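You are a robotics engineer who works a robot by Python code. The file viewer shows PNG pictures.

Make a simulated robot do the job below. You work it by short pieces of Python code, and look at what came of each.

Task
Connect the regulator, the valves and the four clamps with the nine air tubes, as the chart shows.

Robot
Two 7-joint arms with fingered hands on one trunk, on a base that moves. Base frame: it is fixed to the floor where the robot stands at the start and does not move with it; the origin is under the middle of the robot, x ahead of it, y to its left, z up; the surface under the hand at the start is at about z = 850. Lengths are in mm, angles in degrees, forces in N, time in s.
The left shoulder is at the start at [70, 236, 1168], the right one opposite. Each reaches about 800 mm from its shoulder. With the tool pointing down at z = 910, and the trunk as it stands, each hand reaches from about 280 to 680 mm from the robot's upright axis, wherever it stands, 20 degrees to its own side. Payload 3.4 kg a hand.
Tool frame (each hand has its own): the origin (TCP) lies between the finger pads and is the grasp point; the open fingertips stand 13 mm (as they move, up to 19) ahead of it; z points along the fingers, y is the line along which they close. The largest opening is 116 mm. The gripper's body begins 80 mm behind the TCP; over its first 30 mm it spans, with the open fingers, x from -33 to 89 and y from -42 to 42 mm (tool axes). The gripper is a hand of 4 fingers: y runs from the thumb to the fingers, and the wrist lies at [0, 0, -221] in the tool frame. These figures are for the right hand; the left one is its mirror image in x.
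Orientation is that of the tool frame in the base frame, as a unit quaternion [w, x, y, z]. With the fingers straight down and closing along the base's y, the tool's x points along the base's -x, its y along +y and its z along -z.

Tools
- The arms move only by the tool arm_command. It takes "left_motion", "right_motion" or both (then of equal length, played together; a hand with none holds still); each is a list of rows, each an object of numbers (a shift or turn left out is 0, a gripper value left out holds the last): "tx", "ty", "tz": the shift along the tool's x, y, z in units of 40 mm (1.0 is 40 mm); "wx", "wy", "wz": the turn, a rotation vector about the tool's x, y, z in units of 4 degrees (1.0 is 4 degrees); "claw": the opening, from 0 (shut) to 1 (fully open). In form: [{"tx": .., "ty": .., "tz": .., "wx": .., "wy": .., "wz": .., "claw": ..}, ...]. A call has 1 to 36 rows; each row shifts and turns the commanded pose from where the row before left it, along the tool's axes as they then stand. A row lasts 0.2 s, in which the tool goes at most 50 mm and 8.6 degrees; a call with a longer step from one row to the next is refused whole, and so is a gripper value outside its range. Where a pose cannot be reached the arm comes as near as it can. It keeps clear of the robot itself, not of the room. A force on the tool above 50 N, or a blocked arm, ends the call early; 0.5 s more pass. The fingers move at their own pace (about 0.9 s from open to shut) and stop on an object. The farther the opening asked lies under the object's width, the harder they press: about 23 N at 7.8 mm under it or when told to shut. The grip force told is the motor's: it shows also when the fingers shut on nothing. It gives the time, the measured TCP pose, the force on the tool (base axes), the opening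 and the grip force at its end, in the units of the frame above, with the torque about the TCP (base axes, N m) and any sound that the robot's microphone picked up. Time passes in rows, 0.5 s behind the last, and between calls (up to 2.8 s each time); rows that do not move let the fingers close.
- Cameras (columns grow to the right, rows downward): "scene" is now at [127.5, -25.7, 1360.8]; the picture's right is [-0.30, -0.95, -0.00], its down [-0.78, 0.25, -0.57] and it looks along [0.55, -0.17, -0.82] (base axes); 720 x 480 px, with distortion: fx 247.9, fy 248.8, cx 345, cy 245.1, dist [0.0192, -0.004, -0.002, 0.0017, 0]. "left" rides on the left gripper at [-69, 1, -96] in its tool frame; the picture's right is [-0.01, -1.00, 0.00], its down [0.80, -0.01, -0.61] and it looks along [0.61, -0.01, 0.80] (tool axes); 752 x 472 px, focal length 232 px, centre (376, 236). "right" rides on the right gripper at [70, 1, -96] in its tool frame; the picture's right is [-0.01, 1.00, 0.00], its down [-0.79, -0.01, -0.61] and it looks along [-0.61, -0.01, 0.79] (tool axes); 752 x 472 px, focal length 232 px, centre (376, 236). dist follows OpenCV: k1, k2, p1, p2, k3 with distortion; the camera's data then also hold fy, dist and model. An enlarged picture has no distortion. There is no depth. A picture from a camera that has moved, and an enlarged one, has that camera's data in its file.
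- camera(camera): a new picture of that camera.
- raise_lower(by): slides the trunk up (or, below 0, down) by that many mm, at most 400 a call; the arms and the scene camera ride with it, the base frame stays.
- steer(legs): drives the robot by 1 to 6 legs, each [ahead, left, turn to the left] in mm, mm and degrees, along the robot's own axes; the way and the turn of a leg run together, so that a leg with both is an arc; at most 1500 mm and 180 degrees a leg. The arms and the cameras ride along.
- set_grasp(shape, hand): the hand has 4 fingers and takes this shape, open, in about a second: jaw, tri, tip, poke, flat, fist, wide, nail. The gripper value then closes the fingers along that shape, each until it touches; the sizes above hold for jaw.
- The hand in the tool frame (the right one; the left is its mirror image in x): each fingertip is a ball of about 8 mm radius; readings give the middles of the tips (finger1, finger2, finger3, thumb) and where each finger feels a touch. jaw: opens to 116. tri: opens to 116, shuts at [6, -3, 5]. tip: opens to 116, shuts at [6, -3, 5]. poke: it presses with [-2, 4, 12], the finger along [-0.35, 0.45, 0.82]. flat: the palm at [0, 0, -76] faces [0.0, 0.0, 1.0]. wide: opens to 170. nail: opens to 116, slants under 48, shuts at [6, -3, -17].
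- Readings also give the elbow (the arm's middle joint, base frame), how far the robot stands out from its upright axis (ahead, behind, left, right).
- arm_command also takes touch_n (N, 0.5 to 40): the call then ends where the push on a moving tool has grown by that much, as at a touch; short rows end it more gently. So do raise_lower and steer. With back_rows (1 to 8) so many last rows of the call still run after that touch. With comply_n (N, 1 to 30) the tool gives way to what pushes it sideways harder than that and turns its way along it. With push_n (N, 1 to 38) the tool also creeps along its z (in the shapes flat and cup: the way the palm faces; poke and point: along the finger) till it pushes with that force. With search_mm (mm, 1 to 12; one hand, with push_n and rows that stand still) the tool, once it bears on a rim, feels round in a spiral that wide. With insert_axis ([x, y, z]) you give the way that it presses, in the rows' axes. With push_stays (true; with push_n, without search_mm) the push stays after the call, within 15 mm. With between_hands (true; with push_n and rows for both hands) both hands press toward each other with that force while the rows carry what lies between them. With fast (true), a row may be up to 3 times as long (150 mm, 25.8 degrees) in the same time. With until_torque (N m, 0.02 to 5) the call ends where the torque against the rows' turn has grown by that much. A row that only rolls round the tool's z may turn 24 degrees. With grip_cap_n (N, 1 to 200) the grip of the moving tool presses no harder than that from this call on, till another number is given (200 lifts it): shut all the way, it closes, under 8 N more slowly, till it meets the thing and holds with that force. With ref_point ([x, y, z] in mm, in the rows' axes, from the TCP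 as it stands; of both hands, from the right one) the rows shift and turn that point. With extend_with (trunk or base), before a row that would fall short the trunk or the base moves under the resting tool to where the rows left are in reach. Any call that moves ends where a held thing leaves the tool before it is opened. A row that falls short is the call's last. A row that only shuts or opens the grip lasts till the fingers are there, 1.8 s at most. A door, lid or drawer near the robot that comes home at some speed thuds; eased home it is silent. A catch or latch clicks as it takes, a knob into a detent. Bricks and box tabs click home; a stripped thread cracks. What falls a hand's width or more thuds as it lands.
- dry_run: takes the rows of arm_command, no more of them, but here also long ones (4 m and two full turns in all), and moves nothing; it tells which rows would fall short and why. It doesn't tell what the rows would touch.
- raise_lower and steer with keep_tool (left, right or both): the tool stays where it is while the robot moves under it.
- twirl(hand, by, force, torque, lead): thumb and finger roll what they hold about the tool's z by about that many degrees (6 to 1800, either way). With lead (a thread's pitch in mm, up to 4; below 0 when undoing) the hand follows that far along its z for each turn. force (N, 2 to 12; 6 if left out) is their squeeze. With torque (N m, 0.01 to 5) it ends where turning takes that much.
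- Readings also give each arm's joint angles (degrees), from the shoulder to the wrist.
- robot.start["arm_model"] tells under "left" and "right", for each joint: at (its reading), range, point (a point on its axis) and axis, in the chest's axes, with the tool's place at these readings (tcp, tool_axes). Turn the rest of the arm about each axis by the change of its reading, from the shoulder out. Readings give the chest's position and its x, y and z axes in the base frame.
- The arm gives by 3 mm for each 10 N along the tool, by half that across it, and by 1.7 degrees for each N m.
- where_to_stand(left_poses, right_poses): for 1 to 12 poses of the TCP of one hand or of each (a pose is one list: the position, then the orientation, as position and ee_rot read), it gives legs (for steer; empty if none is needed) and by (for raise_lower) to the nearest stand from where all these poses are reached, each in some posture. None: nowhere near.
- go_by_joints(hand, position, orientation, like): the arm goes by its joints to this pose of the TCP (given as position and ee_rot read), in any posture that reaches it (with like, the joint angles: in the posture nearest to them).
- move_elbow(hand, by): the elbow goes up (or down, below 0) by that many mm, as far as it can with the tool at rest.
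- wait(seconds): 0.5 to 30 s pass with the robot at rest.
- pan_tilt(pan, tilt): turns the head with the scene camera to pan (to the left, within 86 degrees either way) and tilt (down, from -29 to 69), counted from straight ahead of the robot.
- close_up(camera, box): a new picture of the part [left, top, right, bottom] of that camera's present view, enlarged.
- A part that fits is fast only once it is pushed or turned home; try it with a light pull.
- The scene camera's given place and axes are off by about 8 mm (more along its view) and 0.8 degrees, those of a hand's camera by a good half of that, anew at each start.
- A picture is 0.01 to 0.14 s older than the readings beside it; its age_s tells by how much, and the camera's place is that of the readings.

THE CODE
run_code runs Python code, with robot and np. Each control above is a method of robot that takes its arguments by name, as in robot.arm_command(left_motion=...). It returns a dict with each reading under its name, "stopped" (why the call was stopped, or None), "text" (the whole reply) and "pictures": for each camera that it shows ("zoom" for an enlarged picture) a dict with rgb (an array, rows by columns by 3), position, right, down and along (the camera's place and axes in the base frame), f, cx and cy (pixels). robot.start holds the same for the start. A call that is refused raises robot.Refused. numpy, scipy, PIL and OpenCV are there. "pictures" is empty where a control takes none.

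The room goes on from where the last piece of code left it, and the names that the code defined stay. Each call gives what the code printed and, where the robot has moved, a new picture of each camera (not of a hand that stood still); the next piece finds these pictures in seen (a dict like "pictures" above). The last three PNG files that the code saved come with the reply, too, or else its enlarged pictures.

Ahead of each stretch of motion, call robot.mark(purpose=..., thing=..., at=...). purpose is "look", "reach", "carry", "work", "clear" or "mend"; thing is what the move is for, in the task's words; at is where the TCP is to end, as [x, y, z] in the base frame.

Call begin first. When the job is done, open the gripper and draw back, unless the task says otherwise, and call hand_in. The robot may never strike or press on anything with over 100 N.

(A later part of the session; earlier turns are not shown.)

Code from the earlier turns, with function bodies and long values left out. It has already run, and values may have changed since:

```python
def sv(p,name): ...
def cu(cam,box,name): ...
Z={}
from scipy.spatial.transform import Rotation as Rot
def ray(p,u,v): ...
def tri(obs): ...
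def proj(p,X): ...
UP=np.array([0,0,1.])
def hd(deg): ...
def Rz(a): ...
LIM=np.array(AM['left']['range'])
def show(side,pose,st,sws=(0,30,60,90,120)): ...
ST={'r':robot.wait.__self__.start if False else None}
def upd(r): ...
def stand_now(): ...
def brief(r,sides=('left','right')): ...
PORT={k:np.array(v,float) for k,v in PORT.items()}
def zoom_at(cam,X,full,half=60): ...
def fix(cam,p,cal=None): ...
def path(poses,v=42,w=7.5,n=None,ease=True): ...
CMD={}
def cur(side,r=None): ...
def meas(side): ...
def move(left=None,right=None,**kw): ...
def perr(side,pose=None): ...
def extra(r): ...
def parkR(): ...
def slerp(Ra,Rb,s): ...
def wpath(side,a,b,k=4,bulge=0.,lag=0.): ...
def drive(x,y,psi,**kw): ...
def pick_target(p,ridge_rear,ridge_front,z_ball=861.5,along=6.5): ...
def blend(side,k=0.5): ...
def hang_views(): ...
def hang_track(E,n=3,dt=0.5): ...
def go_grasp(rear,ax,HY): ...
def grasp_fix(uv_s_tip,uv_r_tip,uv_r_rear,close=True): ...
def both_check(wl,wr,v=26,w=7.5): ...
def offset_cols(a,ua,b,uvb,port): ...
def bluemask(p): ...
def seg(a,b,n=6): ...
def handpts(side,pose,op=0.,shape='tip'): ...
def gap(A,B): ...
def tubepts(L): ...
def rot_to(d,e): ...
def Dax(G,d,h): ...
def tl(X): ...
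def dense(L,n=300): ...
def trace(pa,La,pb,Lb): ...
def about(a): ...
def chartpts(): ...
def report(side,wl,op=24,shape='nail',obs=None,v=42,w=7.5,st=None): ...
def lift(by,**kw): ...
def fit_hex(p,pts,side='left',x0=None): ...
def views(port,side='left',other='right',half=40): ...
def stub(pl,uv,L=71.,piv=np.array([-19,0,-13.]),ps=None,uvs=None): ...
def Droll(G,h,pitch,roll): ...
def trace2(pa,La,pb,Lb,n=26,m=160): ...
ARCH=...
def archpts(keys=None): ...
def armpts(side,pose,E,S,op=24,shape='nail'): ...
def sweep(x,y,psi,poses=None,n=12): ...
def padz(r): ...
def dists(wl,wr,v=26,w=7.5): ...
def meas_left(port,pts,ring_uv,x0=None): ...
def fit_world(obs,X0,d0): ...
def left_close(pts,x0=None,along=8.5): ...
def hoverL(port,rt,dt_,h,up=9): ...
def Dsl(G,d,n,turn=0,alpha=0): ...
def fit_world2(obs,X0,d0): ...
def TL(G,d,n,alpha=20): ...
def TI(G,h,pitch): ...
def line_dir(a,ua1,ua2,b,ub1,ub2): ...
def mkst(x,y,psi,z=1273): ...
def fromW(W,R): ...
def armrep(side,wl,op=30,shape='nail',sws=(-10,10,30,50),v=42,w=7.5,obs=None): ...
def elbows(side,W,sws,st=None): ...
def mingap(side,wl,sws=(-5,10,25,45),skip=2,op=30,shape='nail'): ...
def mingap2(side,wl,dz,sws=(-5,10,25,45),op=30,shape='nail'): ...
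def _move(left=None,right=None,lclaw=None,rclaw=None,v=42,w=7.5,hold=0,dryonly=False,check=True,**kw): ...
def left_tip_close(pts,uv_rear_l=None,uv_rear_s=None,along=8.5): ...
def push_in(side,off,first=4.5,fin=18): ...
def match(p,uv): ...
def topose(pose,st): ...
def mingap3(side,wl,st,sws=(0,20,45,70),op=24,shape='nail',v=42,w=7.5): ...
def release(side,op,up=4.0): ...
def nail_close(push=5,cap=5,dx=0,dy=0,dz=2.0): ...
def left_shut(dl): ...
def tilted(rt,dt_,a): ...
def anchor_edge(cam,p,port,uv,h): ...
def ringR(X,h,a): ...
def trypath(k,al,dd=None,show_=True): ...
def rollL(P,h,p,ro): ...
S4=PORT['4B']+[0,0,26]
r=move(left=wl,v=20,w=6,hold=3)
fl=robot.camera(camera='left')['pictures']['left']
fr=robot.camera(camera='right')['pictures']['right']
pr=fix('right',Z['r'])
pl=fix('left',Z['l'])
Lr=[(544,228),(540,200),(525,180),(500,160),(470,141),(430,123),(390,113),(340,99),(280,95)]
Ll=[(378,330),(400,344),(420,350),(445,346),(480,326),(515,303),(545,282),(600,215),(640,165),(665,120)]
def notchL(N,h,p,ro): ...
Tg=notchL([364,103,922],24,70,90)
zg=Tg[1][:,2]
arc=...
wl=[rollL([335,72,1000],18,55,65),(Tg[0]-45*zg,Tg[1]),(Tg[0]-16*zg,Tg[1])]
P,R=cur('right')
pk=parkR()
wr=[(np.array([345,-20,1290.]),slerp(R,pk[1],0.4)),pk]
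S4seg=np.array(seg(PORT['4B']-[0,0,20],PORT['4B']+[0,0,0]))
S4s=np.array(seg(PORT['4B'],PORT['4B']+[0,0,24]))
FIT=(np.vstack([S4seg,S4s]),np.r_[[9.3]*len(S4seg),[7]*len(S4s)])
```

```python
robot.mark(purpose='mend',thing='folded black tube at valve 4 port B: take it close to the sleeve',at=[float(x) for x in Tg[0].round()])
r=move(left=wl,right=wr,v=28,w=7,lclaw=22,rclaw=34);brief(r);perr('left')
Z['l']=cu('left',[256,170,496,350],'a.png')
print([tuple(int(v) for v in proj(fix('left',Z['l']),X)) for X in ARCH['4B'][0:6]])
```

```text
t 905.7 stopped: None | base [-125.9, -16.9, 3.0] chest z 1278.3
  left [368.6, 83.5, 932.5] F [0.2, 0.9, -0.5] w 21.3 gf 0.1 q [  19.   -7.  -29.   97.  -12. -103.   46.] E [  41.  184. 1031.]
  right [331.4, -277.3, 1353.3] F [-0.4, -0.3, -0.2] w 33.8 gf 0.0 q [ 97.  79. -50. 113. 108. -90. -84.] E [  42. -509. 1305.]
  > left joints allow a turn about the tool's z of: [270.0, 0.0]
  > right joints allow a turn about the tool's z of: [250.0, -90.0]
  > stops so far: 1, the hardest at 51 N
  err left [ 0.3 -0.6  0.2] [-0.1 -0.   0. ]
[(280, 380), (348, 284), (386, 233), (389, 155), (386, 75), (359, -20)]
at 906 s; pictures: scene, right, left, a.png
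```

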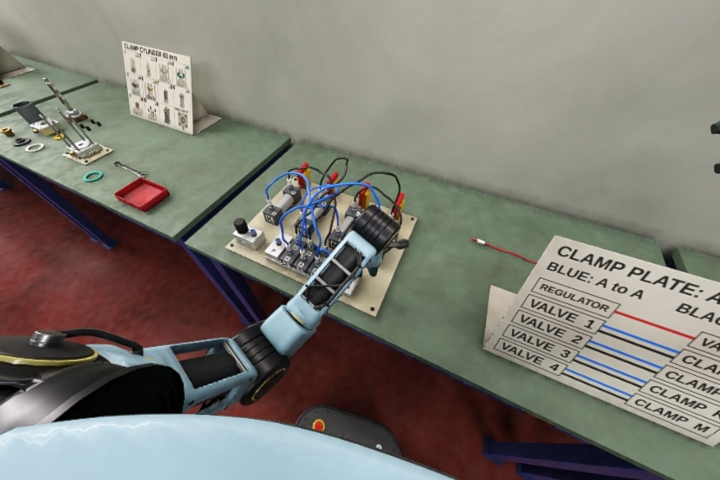

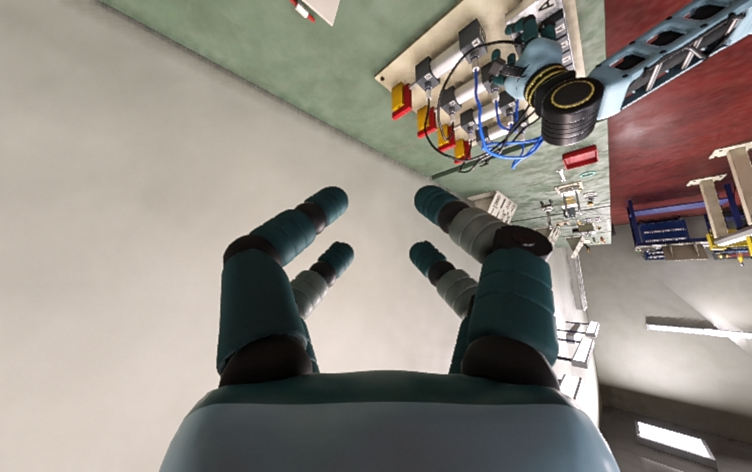

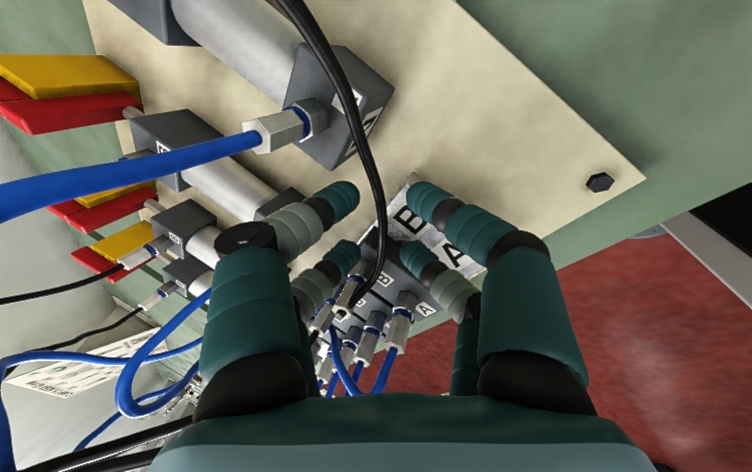

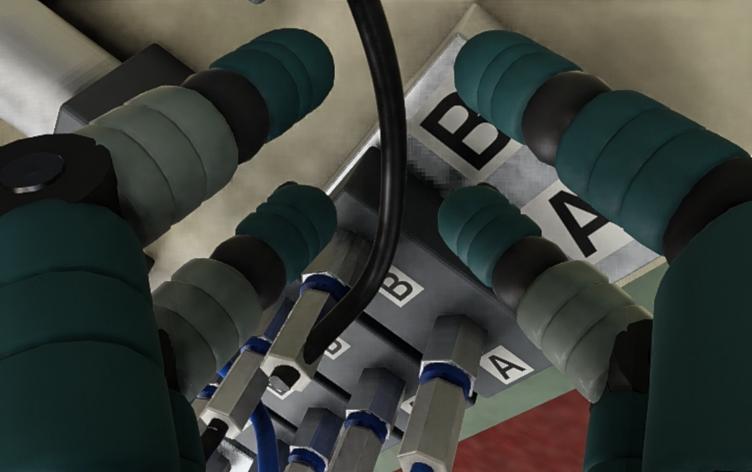

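```python
r=move(left=[Tg],v=8,touch_n=5,check=False);print(r['stopped'],r['left_position'],r['left_ft_force'],r.get('left_touch'))
if not r['stopped']:
    r=upd(robot.arm_command(left_motion=[{"claw":0.0},{"tz":0}],grip_cap_n=8));print(r['left_grip_width'],r['left_grip_force'],r['left_ft_force'],r.get('left_touch'))
    Z['l']=cu('left',[296,210,456,350],'a.png')
    robot.mark(purpose='mend',thing='folded black tube at valve 4 port B: lever the fold open',at=[float(x) for x in arc[-1][0].round()])
    r=move(left=arc[:3],v=6,w=6,touch_n=5,hold=2);print(r['stopped'],r['left_position'],r['left_ft_force'],r.get('left_mean force'),r.get('left_touch'),extra(r))
    Z['l2']=cu('left',[296,210,456,350],'b.png');print(proj(fix('left',Z['l2']),S4))
```

```text
None [373.6, 84.4, 915.7] [-0.1, -0.7, 0.2] None
0.0 8.1 [0.3, -0.9, 0.4] None
stopped in row 9 (left hand): the force on the tool changed by as much as was asked; the commanded pose now lies on the row's line, as far along as the tool got [365.8, 99.1, 942.8] [-1.5, -2.0, -2.6] None None ['stops so far: 1, the hardest at 51 N', "stopped in row 9 (left hand): the force on the tool changed by as much as was asked; the commanded pose now lies on the row's line, as far along as the tool got"]
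[335.76 277.5 ]
at 911 s; pictures: scene, left, a.png, b.png
```

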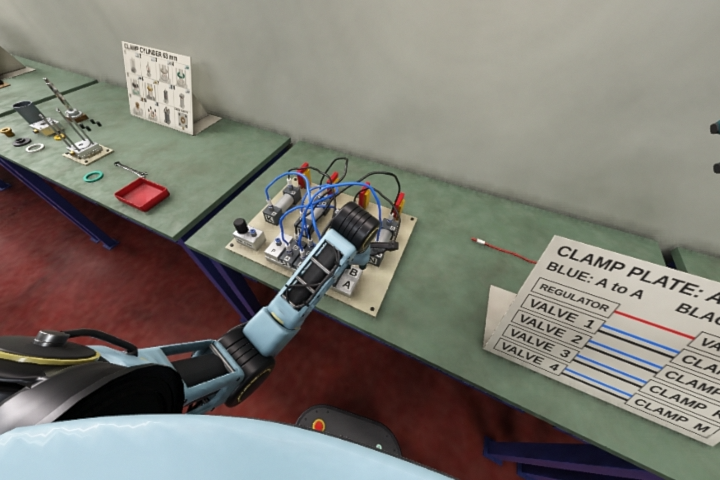

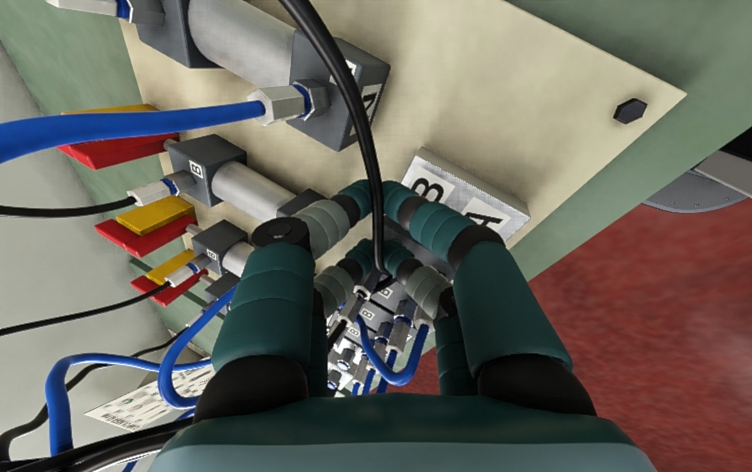

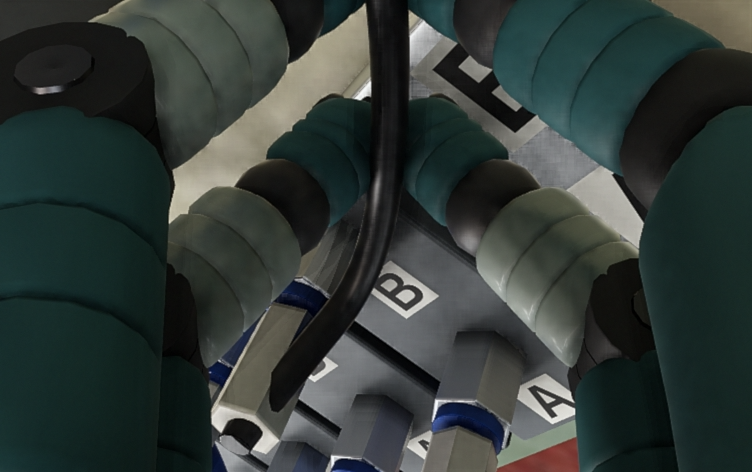

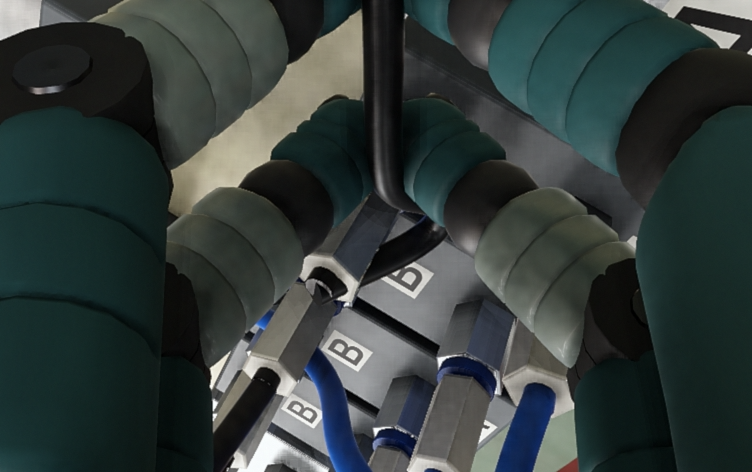

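```python
Z['l']=cu('left',[340,255,410,310],'a.png');q=fix('left',Z['l']);print(proj(q,S4),proj(q,PORT['4B']+[0,0,23.5]),proj(q,PORT['4B']))
fr=robot.camera(camera='right')['pictures']['right'];Z['r']=zoom_at('right',S4,fr,22);sv(Z['r'],'b.png');print(proj(fix('right',Z['r']),S4))
fs=robot.camera(camera='scene')['pictures']['scene'];Z['s']=zoom_at('scene',S4,fs,22);sv(Z['s'],'c.png');print(proj(fix('scene',Z['s']),S4))
```

```text
[282.16 320.04] [296.09 294.5 ] [410.9   83.86]
[367.83 298.87]
[374.86 219.15]
at 911 s; pictures: a.png, b.png, c.png
```

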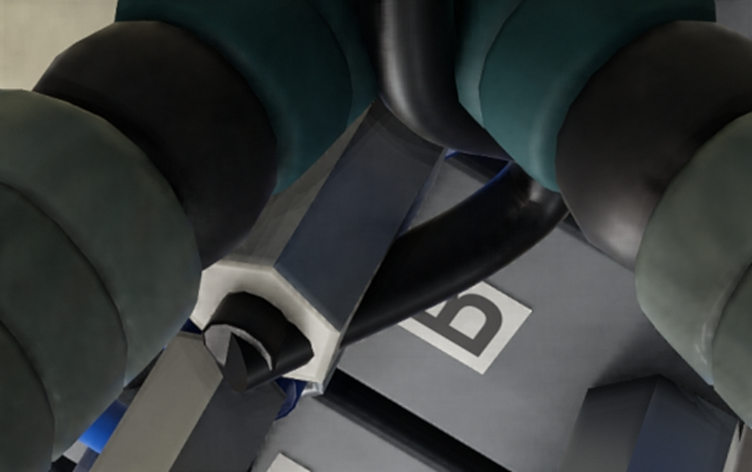

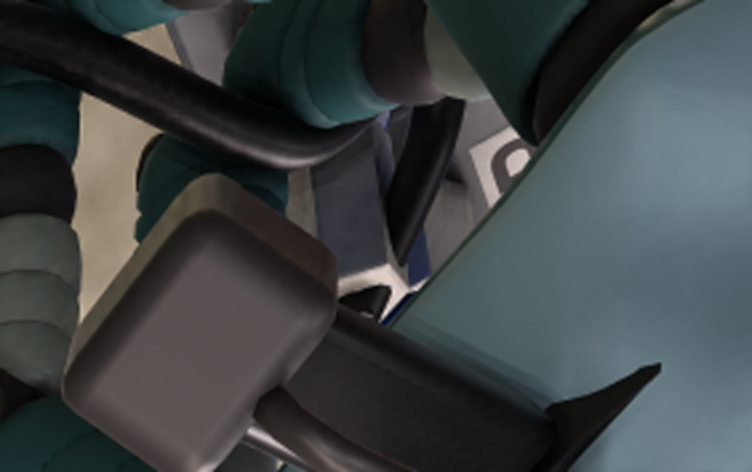

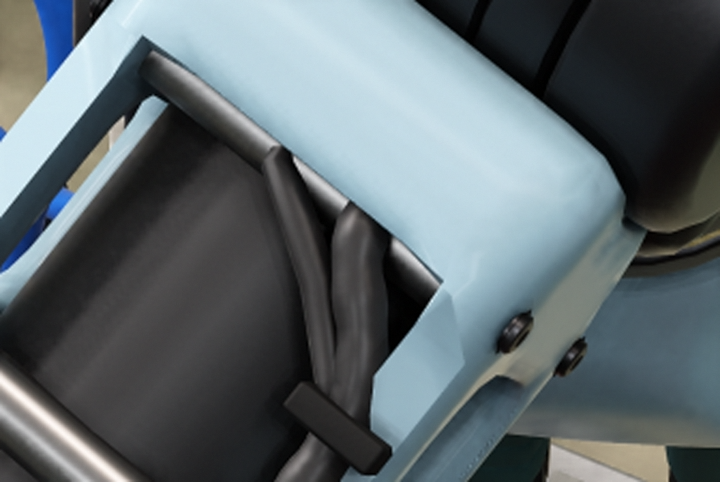

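```python
q=fix('left',Z['l']);qr=fix('right',Z['r'])
# anchor both on the middle of the sleeve's rear face
def anc(q,X,uv):
    q=dict(q);o,d=ray(q,*uv);q['position']=o+(X-(o+d*((X-o)@d)));print('shift',(q['position']-o).round(1));return q
Rr=PORT['4B']+[0,0,23.5];q=anc(q,Rr,(266,322));qr=anc(qr,Rr,(370,297))
o,dv=ray(q,545,205)
for L in range(135,175,5):
    Y=o+dv*L;v=Y-(Rr+[0,0,6]);print(L,Y.round(),np.linalg.norm(v).round(),np.degrees(np.arccos(v[2]/np.linalg.norm(v))).round(),proj(qr,Y).round())
print(tri([(q,405,110),(qr,300,152)]),tri([(q,232,345),(qr,366,322)]))
P,R=meas('left');print((P+R@[19,0,-5]).round(),(P+R@[19,-8,5]).round(),(P+R@[19,8,5]).round())
```

```text
shift [-1.1 -1.5 -2.2]
shift [-0.1 -1.2 -1.4]
135 [350. 126. 943.] 26.0 116.0 [437.  99.]
140 [350. 130. 940.] 25.0 126.0 [446.  93.]
145 [350. 133. 936.] 25.0 135.0 [455.  87.]
150 [350. 137. 933.] 27.0 143.0 [463.  81.]
155 [350. 141. 930.] 29.0 149.0 [472.  75.]
160 [349. 145. 926.] 32.0 152.0 [480.  69.]
165 [349. 148. 923.] 35.0 154.0 [488.  63.]
170 [349. 152. 920.] 39.0 154.0 [496.  58.]
(array([359.6 , 108.91, 954.97]), [1.2, 1.2]) (array([365.72, 146.2 , 949.68]), [0.13, 0.13])
[360. 117. 947.] [356. 116. 935.] [371. 120. 941.]
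at 911 s; pictures: none, as the robot has not moved
```

```python
CMD['left']=meas('left')
w1=[notchL([361,112,932],12,72,90)]
r=move(left=w1,v=8,w=6,check=False)
r=upd(robot.arm_command(left_motion=[{"claw":14/116},{"tz":0},{"tz":0}],grip_cap_n=20));print(r['left_position'],r['left_ft_force'],r['left_fingertips']);perr('left')
Z['l']=cu('left',[296,210,456,350],'a.png');print(proj(fix('left',Z['l']),Rr))
fr=robot.camera(camera='right')['pictures']['right'];Z['r']=zoom_at('right',S4,fr,30);sv(Z['r'],'b.png')
```

```text
[367.0, 95.8, 928.4] [0.2, 0.8, 0.4] [[-18.4, 14.5, 5.0], [19.4, 14.6, 4.9], [18.9, -14.4, 4.4], [-18.3, -14.4, 4.3]]
  err left [0.5 2.1 1.2] [0.2 0.  0.5]
[315.2  360.94]
at 914 s; pictures: scene, left, a.png, b.png
```

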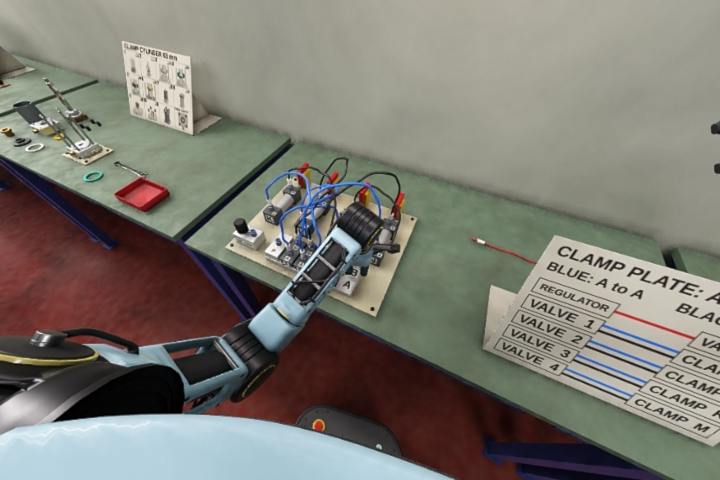

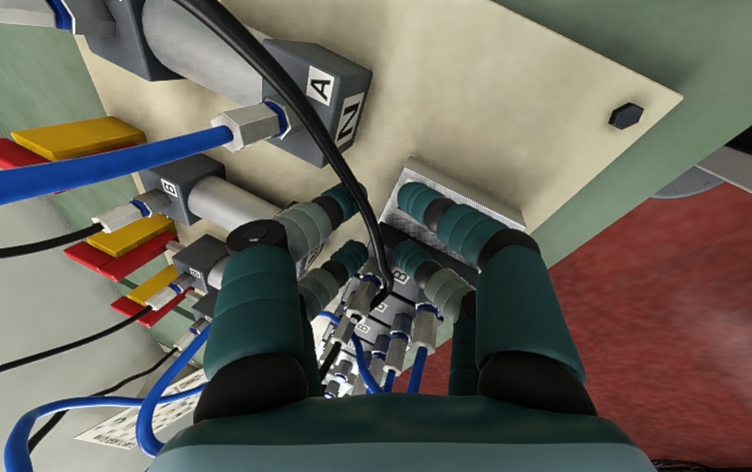

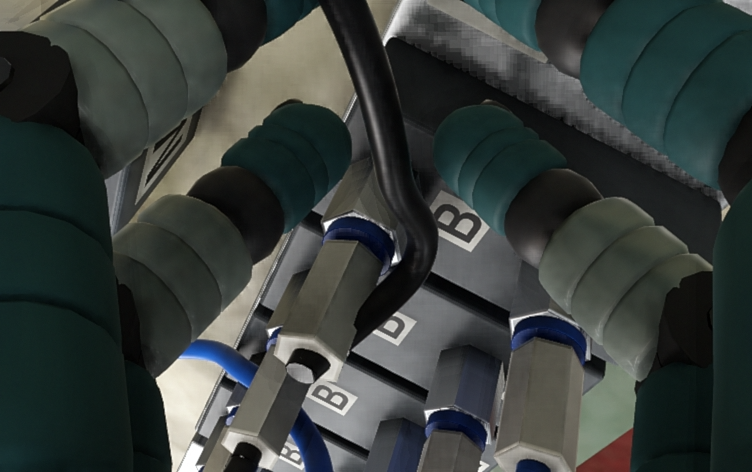

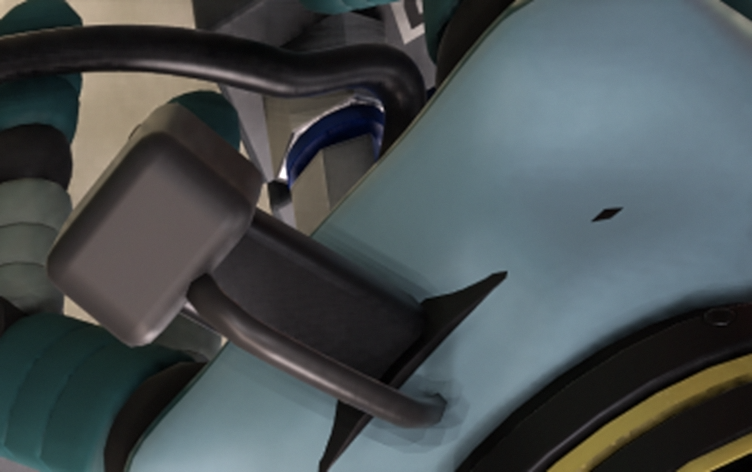

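```python
q=anc(fix('left',Z['l']),Rr,(304,358));qr=anc(fix('right',Z['r']),PORT['4B']+[0,0,-1],(336,150))
Ll=[(345,5),(365,60),(385,130),(397,185),(412,215),(424,240),(422,265),(400,292),(365,322)]
Lr=[(0,58),(60,50),(130,48),(200,57),(260,72),(300,76),(340,67),(375,64),(400,80),(403,110),(392,140)]
P,R=meas('left')
for uv in dense(Ll,16):
    B=dense(Lr,200);o=min((tri([(q,*uv),(qr,*bb)])[1][0],i) for i,bb in enumerate(B));Y,e=tri([(q,*uv),(qr,*B[o[1]])]);print(np.round(uv),np.round(B[o[1]]),Y.round(),e[0],(R.T@(Y-P)).round())
Z['l2']=cu('left',[345,250,415,325],'a.png')
```

```text
shift [-2.  -0.  -0.3]
shift [-1.6  0.8  0.4]
[345.   5.] [111.  49.] [372.  74. 945.] 0.01 [-22.   6. -16.]
[353.  27.] [130.  48.] [371.  78. 944.] 0.03 [-18.   5. -14.]
[361.  49.] [148.  50.] [369.  81. 944.] 0.02 [-15.   4. -15.]
[368.  72.] [170.  53.] [368.  84. 943.] 0.08 [-12.   3. -15.]
[375.  95.] [188.  56.] [366.  87. 943.] 0.06 [ -8.   2. -14.]
[381. 117.] [209.  59.] [364.  91. 943.] 0.07 [ -5.   1. -15.]
[387. 140.] [232.  65.] [363.  94. 943.] 0.07 [ -0.   0. -15.]
[392. 164.] [253.  70.] [361.  98. 943.] 0.02 [  3.  -1. -15.]
[398. 186.] [279.  74.] [359. 103. 941.] 0.02 [  9.  -2. -14.]
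[408. 208.] [302.  76.] [357. 105. 943.] 0.02 [ 11.  -3. -16.]
[419. 229.] [349.  66.] [354. 118. 934.] 0.01 [25. -5. -8.]
[423. 251.] [385.  70.] [352. 127. 931.] 0.04 [34. -7. -5.]
[416. 273.] [401.  90.] [352. 133. 931.] 0.05 [40. -6. -5.]
[401. 291.] [399. 122.] [353. 135. 935.] 0.03 [41. -3. -8.]
[383. 307.] [392. 140.] [354. 134. 938.] 0.87 [ 40.  -1. -11.]
[365. 322.] [392. 140.] [355. 132. 942.] 2.82 [ 38.   1. -14.]
at 914 s; pictures: a.png
```

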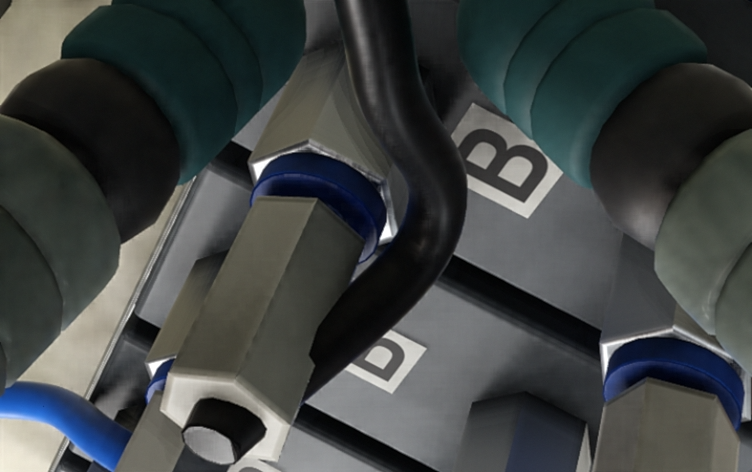

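```python
blend('left',0.9);P,R=cur('left');Xp=np.array([360,100,942.5]);dl=R.T@(Xp-P)-np.array([19,0,4.0]);print(dl)
Rn=Rz(8)@R;Tp=(Xp-Rn@np.array([19,0,4.0]),Rn)
r=move(left=[Tp],v=8,w=5,hold=1,touch_n=4);print(r['stopped'],r['left_ft_force']);perr('left')
Z['l']=cu('left',[326,170,446,330],'a.png')
fr=robot.camera(camera='right')['pictures']['right'];Z['r']=zoom_at('right',Xp,fr,30);sv(Z['r'],'b.png')
print(proj(fix('left',Z['l']),Xp),proj(fix('right',Z['r']),Xp),Z['l']['f'])
```

```text
[-13.2   -1.17 -19.32]
None [0.4, 0.0, -0.1]
  err left [-0.3 -0.6 -0.8] [ 0.3 -0.2 -0.2]
[359.7  255.79] [367.3  292.77] 683.8
at 915 s; pictures: scene, left, a.png, b.png
```

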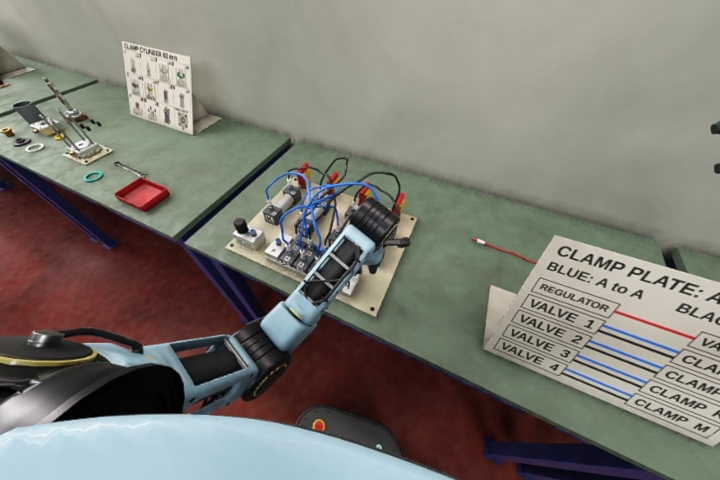

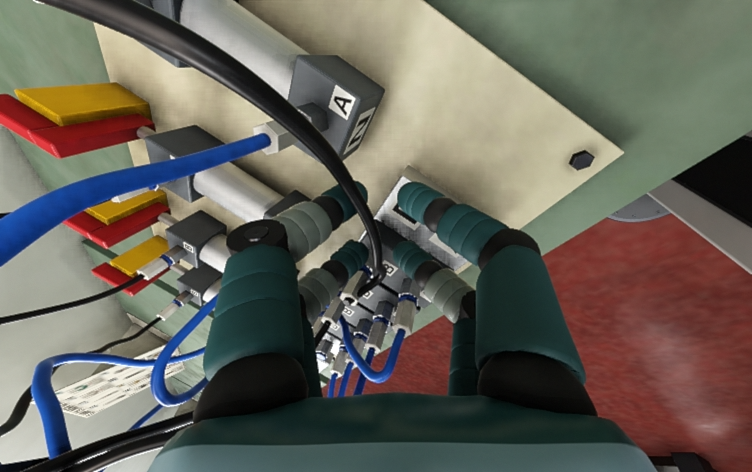

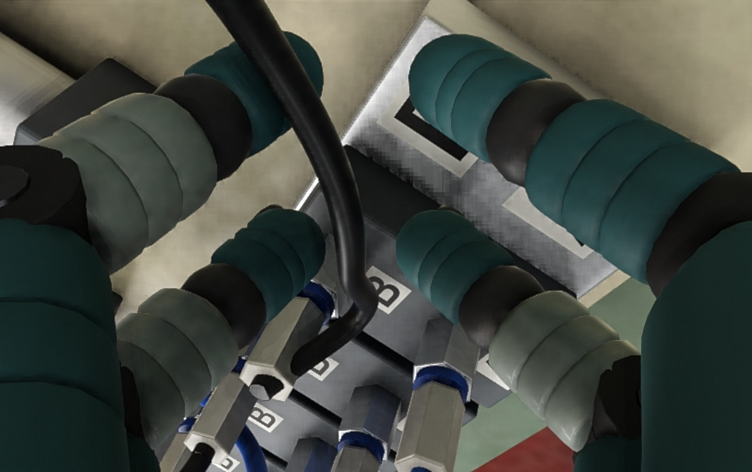

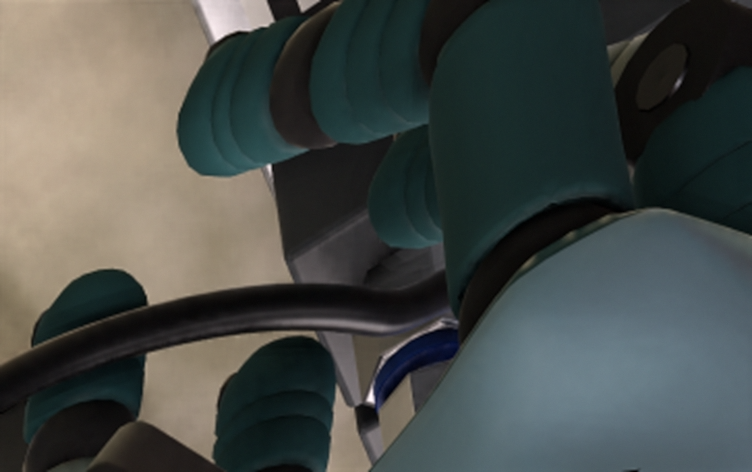

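```python
q=anc(fix('left',Z['l']),Rr,(267,376));qr=fix('right',Z['r'])
P,R=meas('left');print('balls in right',[proj(qr,P+R@np.array(t)).round() for t in ST['r']['left_fingertips']],'port',proj(qr,PORT['4B']))
qr['position']=qr['position']+np.array([-1.6,0.8,0.4])
Ll=[(240,5),(275,62),(310,120),(335,170),(347,220),(350,270),(362,300),(355,322),(330,340),(300,358)]
Lr=[(0,392),(50,358),(120,332),(200,313),(280,306),(340,307),(385,313),(415,303),(445,290)]
for uv in dense(Ll,16):
    B=dense(Lr,200);o=min((tri([(q,*uv),(qr,*bb)])[1][0],i) for i,bb in enumerate(B));Y,e=tri([(q,*uv),(qr,*B[o[1]])]);print(np.round(uv),np.round(B[o[1]]),Y.round(),e[0],(R.T@(Y-P)).round(),'w',round(6*q['f']/((Y-q['position'])@q['along'])))
Z['l2']=cu('left',[350,225,410,305],'a.png')
```

```text
shift [-0.9  0.3  0.5]
balls in right [array([106., 320.]), array([294., 388.]), array([442., 175.]), array([250., 101.])] port [436.72 377.2 ]
[240.   5.] [ 27. 374.] [388.  48. 967.] 0.04 [-39.  16. -18.] w 50
[254.  28.] [ 47. 360.] [387.  53. 962.] 0.03 [-34.  16. -12.] w 46
[269.  52.] [ 73. 350.] [385.  57. 960.] 0.05 [-29.  14. -10.] w 44
[283.  75.] [ 99. 340.] [382.  61. 957.] 0.0 [-25.  12.  -8.] w 42
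[297.  99.] [128. 330.] [380.  65. 955.] 0.03 [-20.  11.  -7.] w 40
[311. 123.] [160. 323.] [376.  68. 955.] 0.04 [-16.   9.  -7.] w 39
[324. 147.] [192. 315.] [373.  72. 953.] 0.04 [-11.   7.  -6.] w 38
[336. 172.] [227. 311.] [370.  76. 953.] 0.05 [-6.  5. -6.] w 37
[342. 199.] [264. 307.] [367.  83. 950.] 0.02 [ 1.  4. -3.] w 35
[347. 226.] [304. 306.] [364.  91. 947.] 0.01 [ 9.  3. -1.] w 33
[349. 253.] [349. 308.] [361. 101. 943.] 0.04 [20.  2.  3.] w 31
[354. 280.] [397. 309.] [357. 110. 941.] 0.01 [30.  1.  6.] w 29
[360. 306.] [445. 290.] [353. 119. 937.] 1.34 [39. -1.  9.] w 27
[346. 328.] [415. 303.] [354. 105. 951.] 4.11 [27. -0. -6.] w 31
[324. 344.] [386. 313.] [356.  94. 963.] 6.54 [ 16.   2. -18.] w 36
[300. 358.] [  0. 392.] [ 363.  -30. 1055.] 7.28 [-103.   -3. -117.] w -114
at 915 s; pictures: a.png
```

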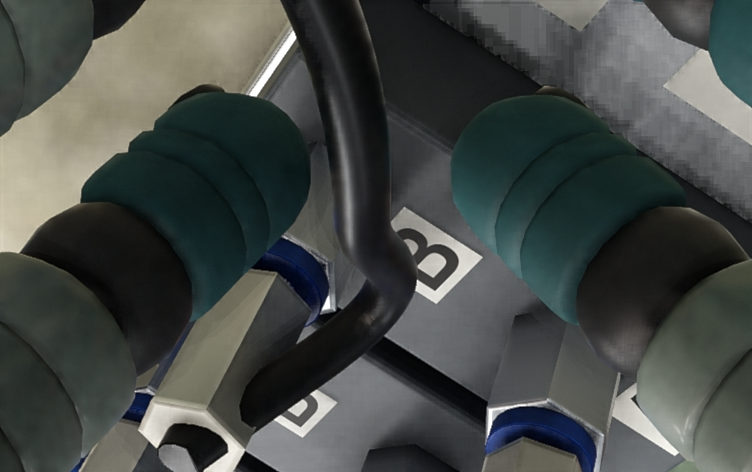

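```python
r=upd(robot.arm_command(left_motion=[{"claw":0.0},{"tz":0}],grip_cap_n=12));print(r['left_grip_width'],r['left_grip_force'],r['left_ft_force'],r.get('left_touch'),r['left_fingertips'])
Z['l2']=cu('left',[350,225,410,305],'a.png')
SS=Rr+[0,0,6]
def pinchpose(X,rot):
    R=Rot.from_rotvec(np.radians(rot)*Tp[1][:,1]).as_matrix()@Tp[1];return np.array(X,float)-R@np.array([19,0,4.0]),R
for s_ in (35,-35): print(s_,pinchpose(Xp,s_)[1][:,2].round(2))
def sph(rad,th,az): return SS+rad*(np.sin(np.radians(th))*hd(az)+np.cos(np.radians(th))*UP)
```

```text
0.0 11.5 [-0.3, 0.5, 0.5] None [[-19.5, 5.7, 6.9], [19.3, 8.2, 5.8], [18.8, -10.6, 6.1], [-18.0, -3.8, 6.0]]
35 [ 0.04  0.63 -0.78]
-35 [ 0.44 -0.45 -0.78]
at 916 s; pictures: scene, left, a.png
```

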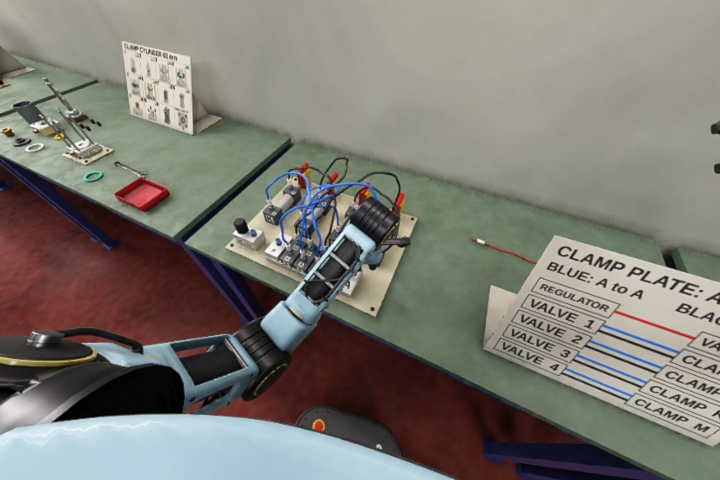

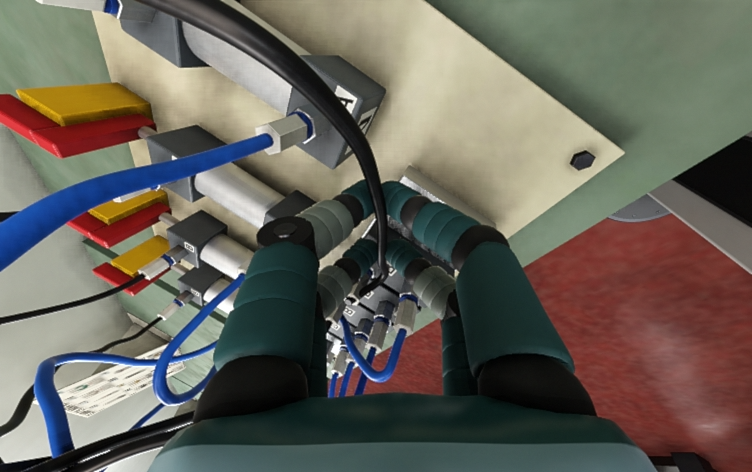

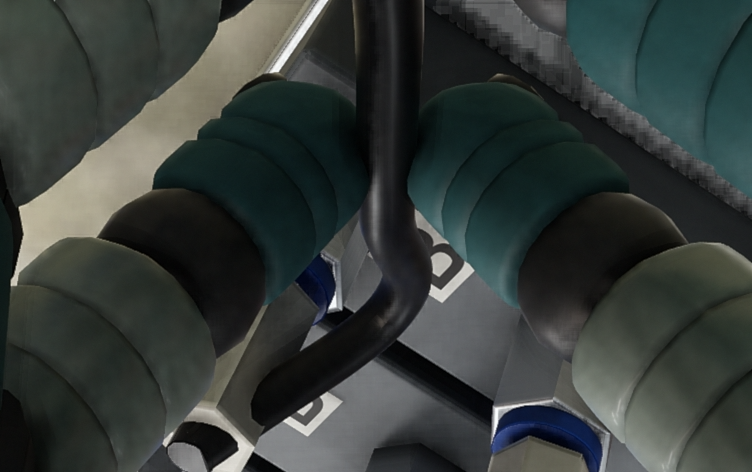

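```python
robot.mark(purpose='mend',thing='folded black tube at valve 4 port B: draw the fold straight',at=[365,125,1020])
w=[pinchpose(sph(52,92,-97),4),pinchpose(sph(63,72,-97),10)]
r=move(left=w,v=4,w=5,touch_n=6,hold=2,check=False);print(r['stopped'],r['left_ft_force'],r.get('left_mean force'),r['left_fingertips'][1:3],r.get('left_touch'),[l for l in extra(r) if 'heard' in l])
P,R=meas('left');v=P+R@[19,0,4]-SS;print(v.round(),np.linalg.norm(v).round(1))
Z['l2']=cu('left',[340,225,420,325],'a.png')
```

```text
None [0.2, 2.1, -0.7] [0.7, 2.23, -0.26] [[19.2, 8.5, 6.3], [18.8, -10.6, 6.1]] None []
[ -6. -59.  19.] 61.9
at 920 s; pictures: scene, left, a.png
```

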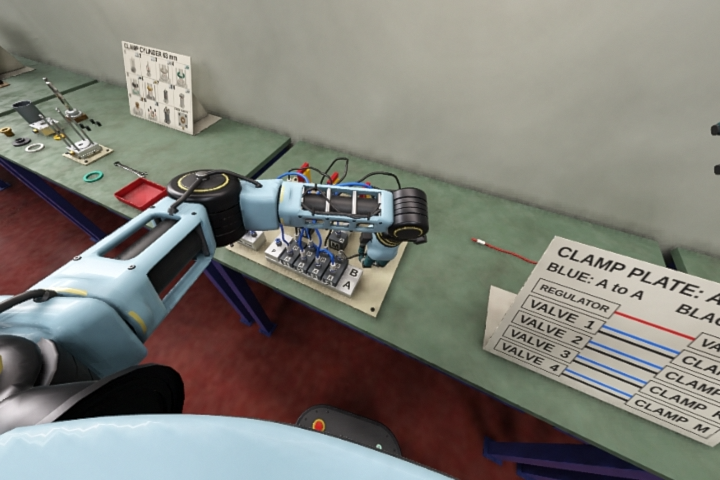

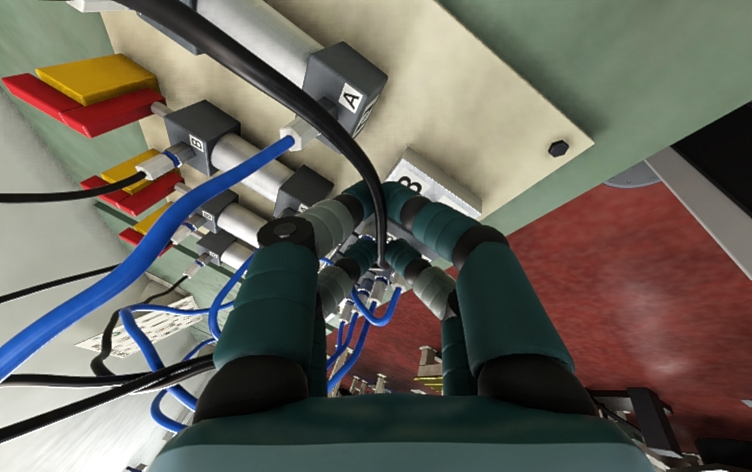

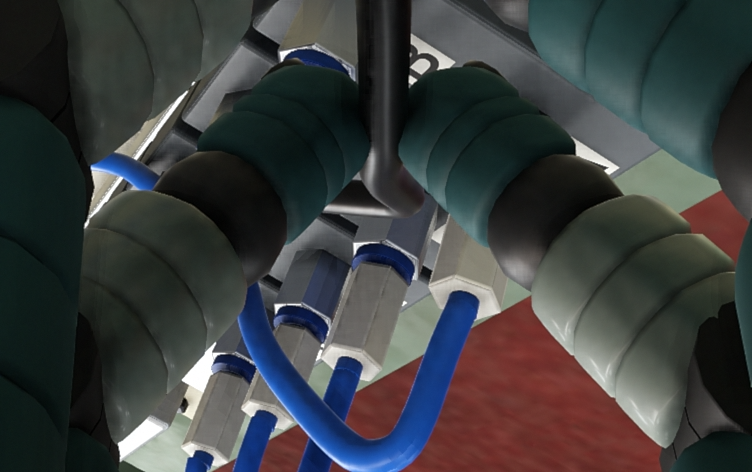

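```python
w=[pinchpose(sph(78,62,-97),12)]
r=move(left=w,v=3,w=5,touch_n=4.5,hold=2,check=False);print(r['stopped'],r['left_ft_force'],r.get('left_mean force'),r['left_fingertips'][1:3],r.get('left_touch'),[l for l in extra(r) if 'heard' in l],r['left_joint angles'],r['left_elbow'])
P,R=meas('left');v=P+R@[19,0,4]-SS;print(v.round(),np.linalg.norm(v).round(1))
Z['l2']=cu('left',[340,210,420,310],'a.png');print(proj(fix('left',Z['l2']),SS))
fs=robot.camera(camera='scene')['pictures']['scene'];Z['s']=zoom_at('scene',SS+[0,-25,0],fs,32);sv(Z['s'],'b.png')
fr=robot.camera(camera='right')['pictures']['right'];Z['r']=zoom_at('right',SS+[0,-25,0],fr,36);sv(Z['r'],'c.png')
```

```text
stopped in row 8 (left hand): the force on the tool changed by as much as was asked; the commanded pose now lies on the row's line, as far along as the tool got [1.0, 3.4, -2.3] None [[18.4, 9.0, 7.2], [18.8, -10.6, 6.1]] None [] [77.2, 14.3, -90.5, 89.6, 60.2, -98.8, 94.0] [196.2, 277.3, 1219.5]
[-10. -64.  30.] 71.2
[266.25 226.36]
at 922 s; pictures: scene, left, a.png, b.png, c.png
```

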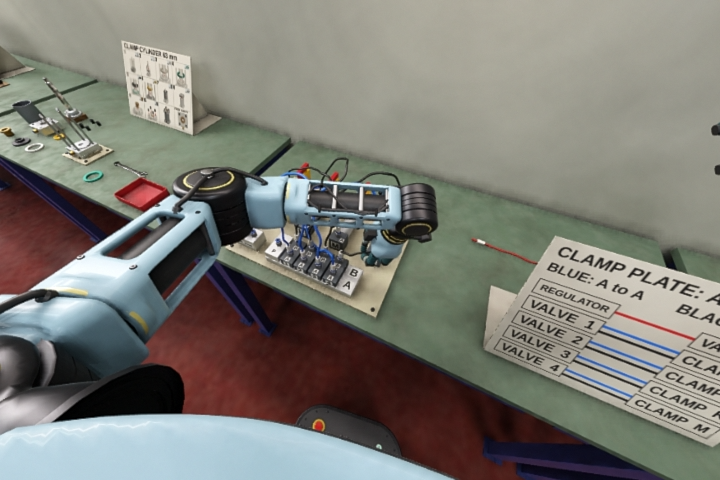

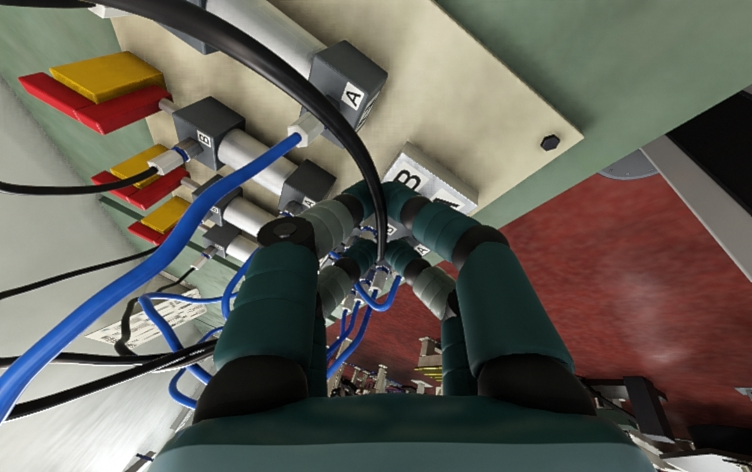

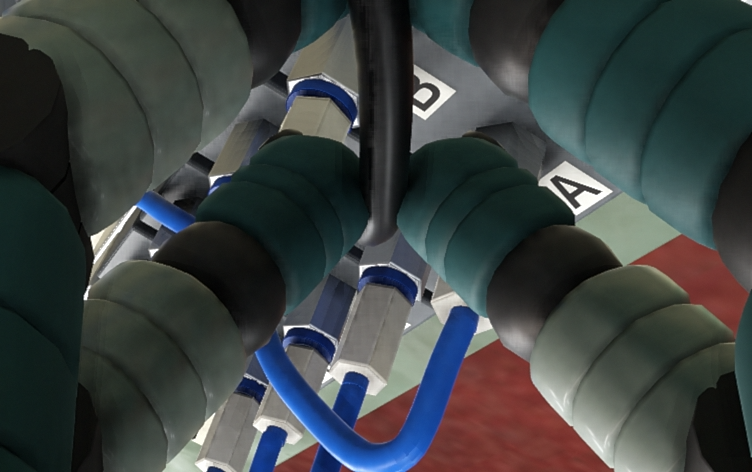

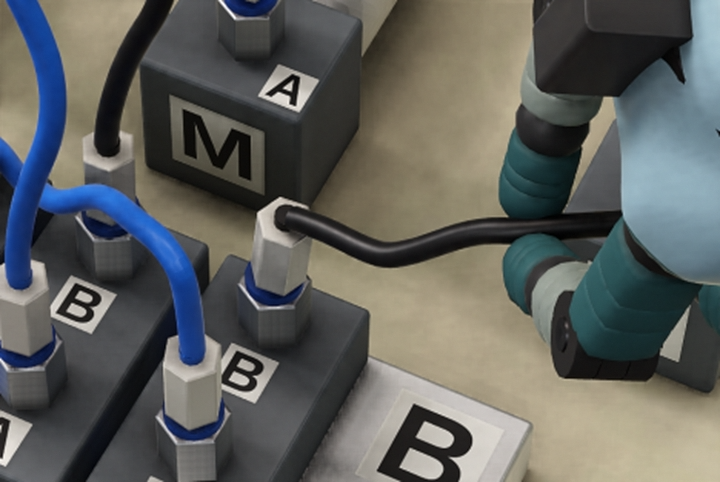

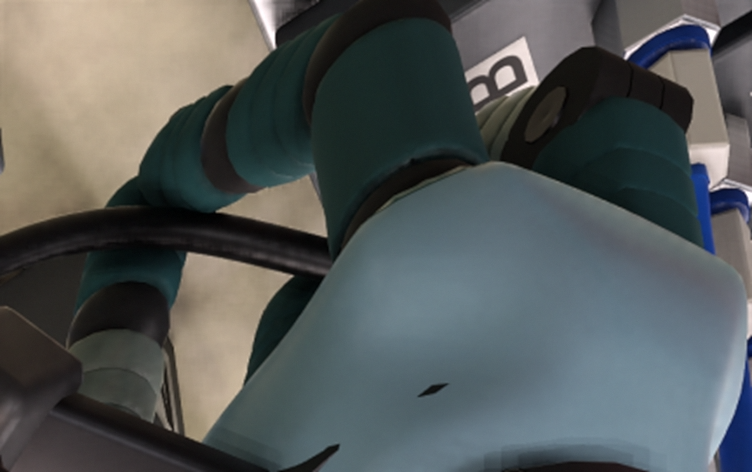

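```python
CMD['left']=meas('left');print(LIM.T)
w=[pinchpose(sph(72,45,-97),17),pinchpose(sph(72,22,-97),23),pinchpose(sph(72,0,-97),28)]
move(left=w,v=6,w=5,dryonly=True)
print([round(gap(handpts('left',p,0,'tip'),archpts(['2A','4A','3B','3A']))) for p in path([cur('left')]+w,12,6)])
r=move(left=w,v=6,w=5,touch_n=7,hold=2);print(r['stopped'],r['left_ft_force'],r.get('left_mean force'),r['left_fingertips'][1:3],r.get('left_touch'),[l for l in extra(r) if 'heard' in l],r['left_joint angles'],r['left_elbow'])
P,R=meas('left');v=P+R@[19,0,4]-SS;print(v.round(),np.linalg.norm(v).round(1))
Z['l2']=cu('left',[300,170,460,330],'a.png');print(proj(fix('left',Z['l2']),SS))
fs=robot.camera(camera='scene')['pictures']['scene'];Z['s']=zoom_at('scene',SS+[0,0,25],fs,36);sv(Z['s'],'b.png')
fr=robot.camera(camera='right')['pictures']['right'];Z['r']=zoom_at('right',SS+[0,0,15],fr,40);sv(Z['r'],'c.png')
```

```text
[[ -66.  -23. -147.    2. -164. -115. -172.]
 [ 170.  147.  147.  144.  164.  115.  172.]]
15 rows; every row is in reach
[23, 20, 16, 11, 9, 9, 11, 12, 11]
stopped in row 13 (left hand): the force on the tool changed by as much as was asked; the commanded pose now lies on the row's line, as far along as the tool got [0.5, 1.5, -5.6] None [[18.4, 9.0, 7.2], [18.8, -10.6, 6.1]] None [] [87.9, 11.5, -100.2, 82.6, 72.1, -103.1, 92.3] [201.4, 264.5, 1268.5]
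[ -3. -24.  66.] 69.9
[412.03  59.73]
at 928 s; pictures: scene, left, a.png, b.png, c.png
```

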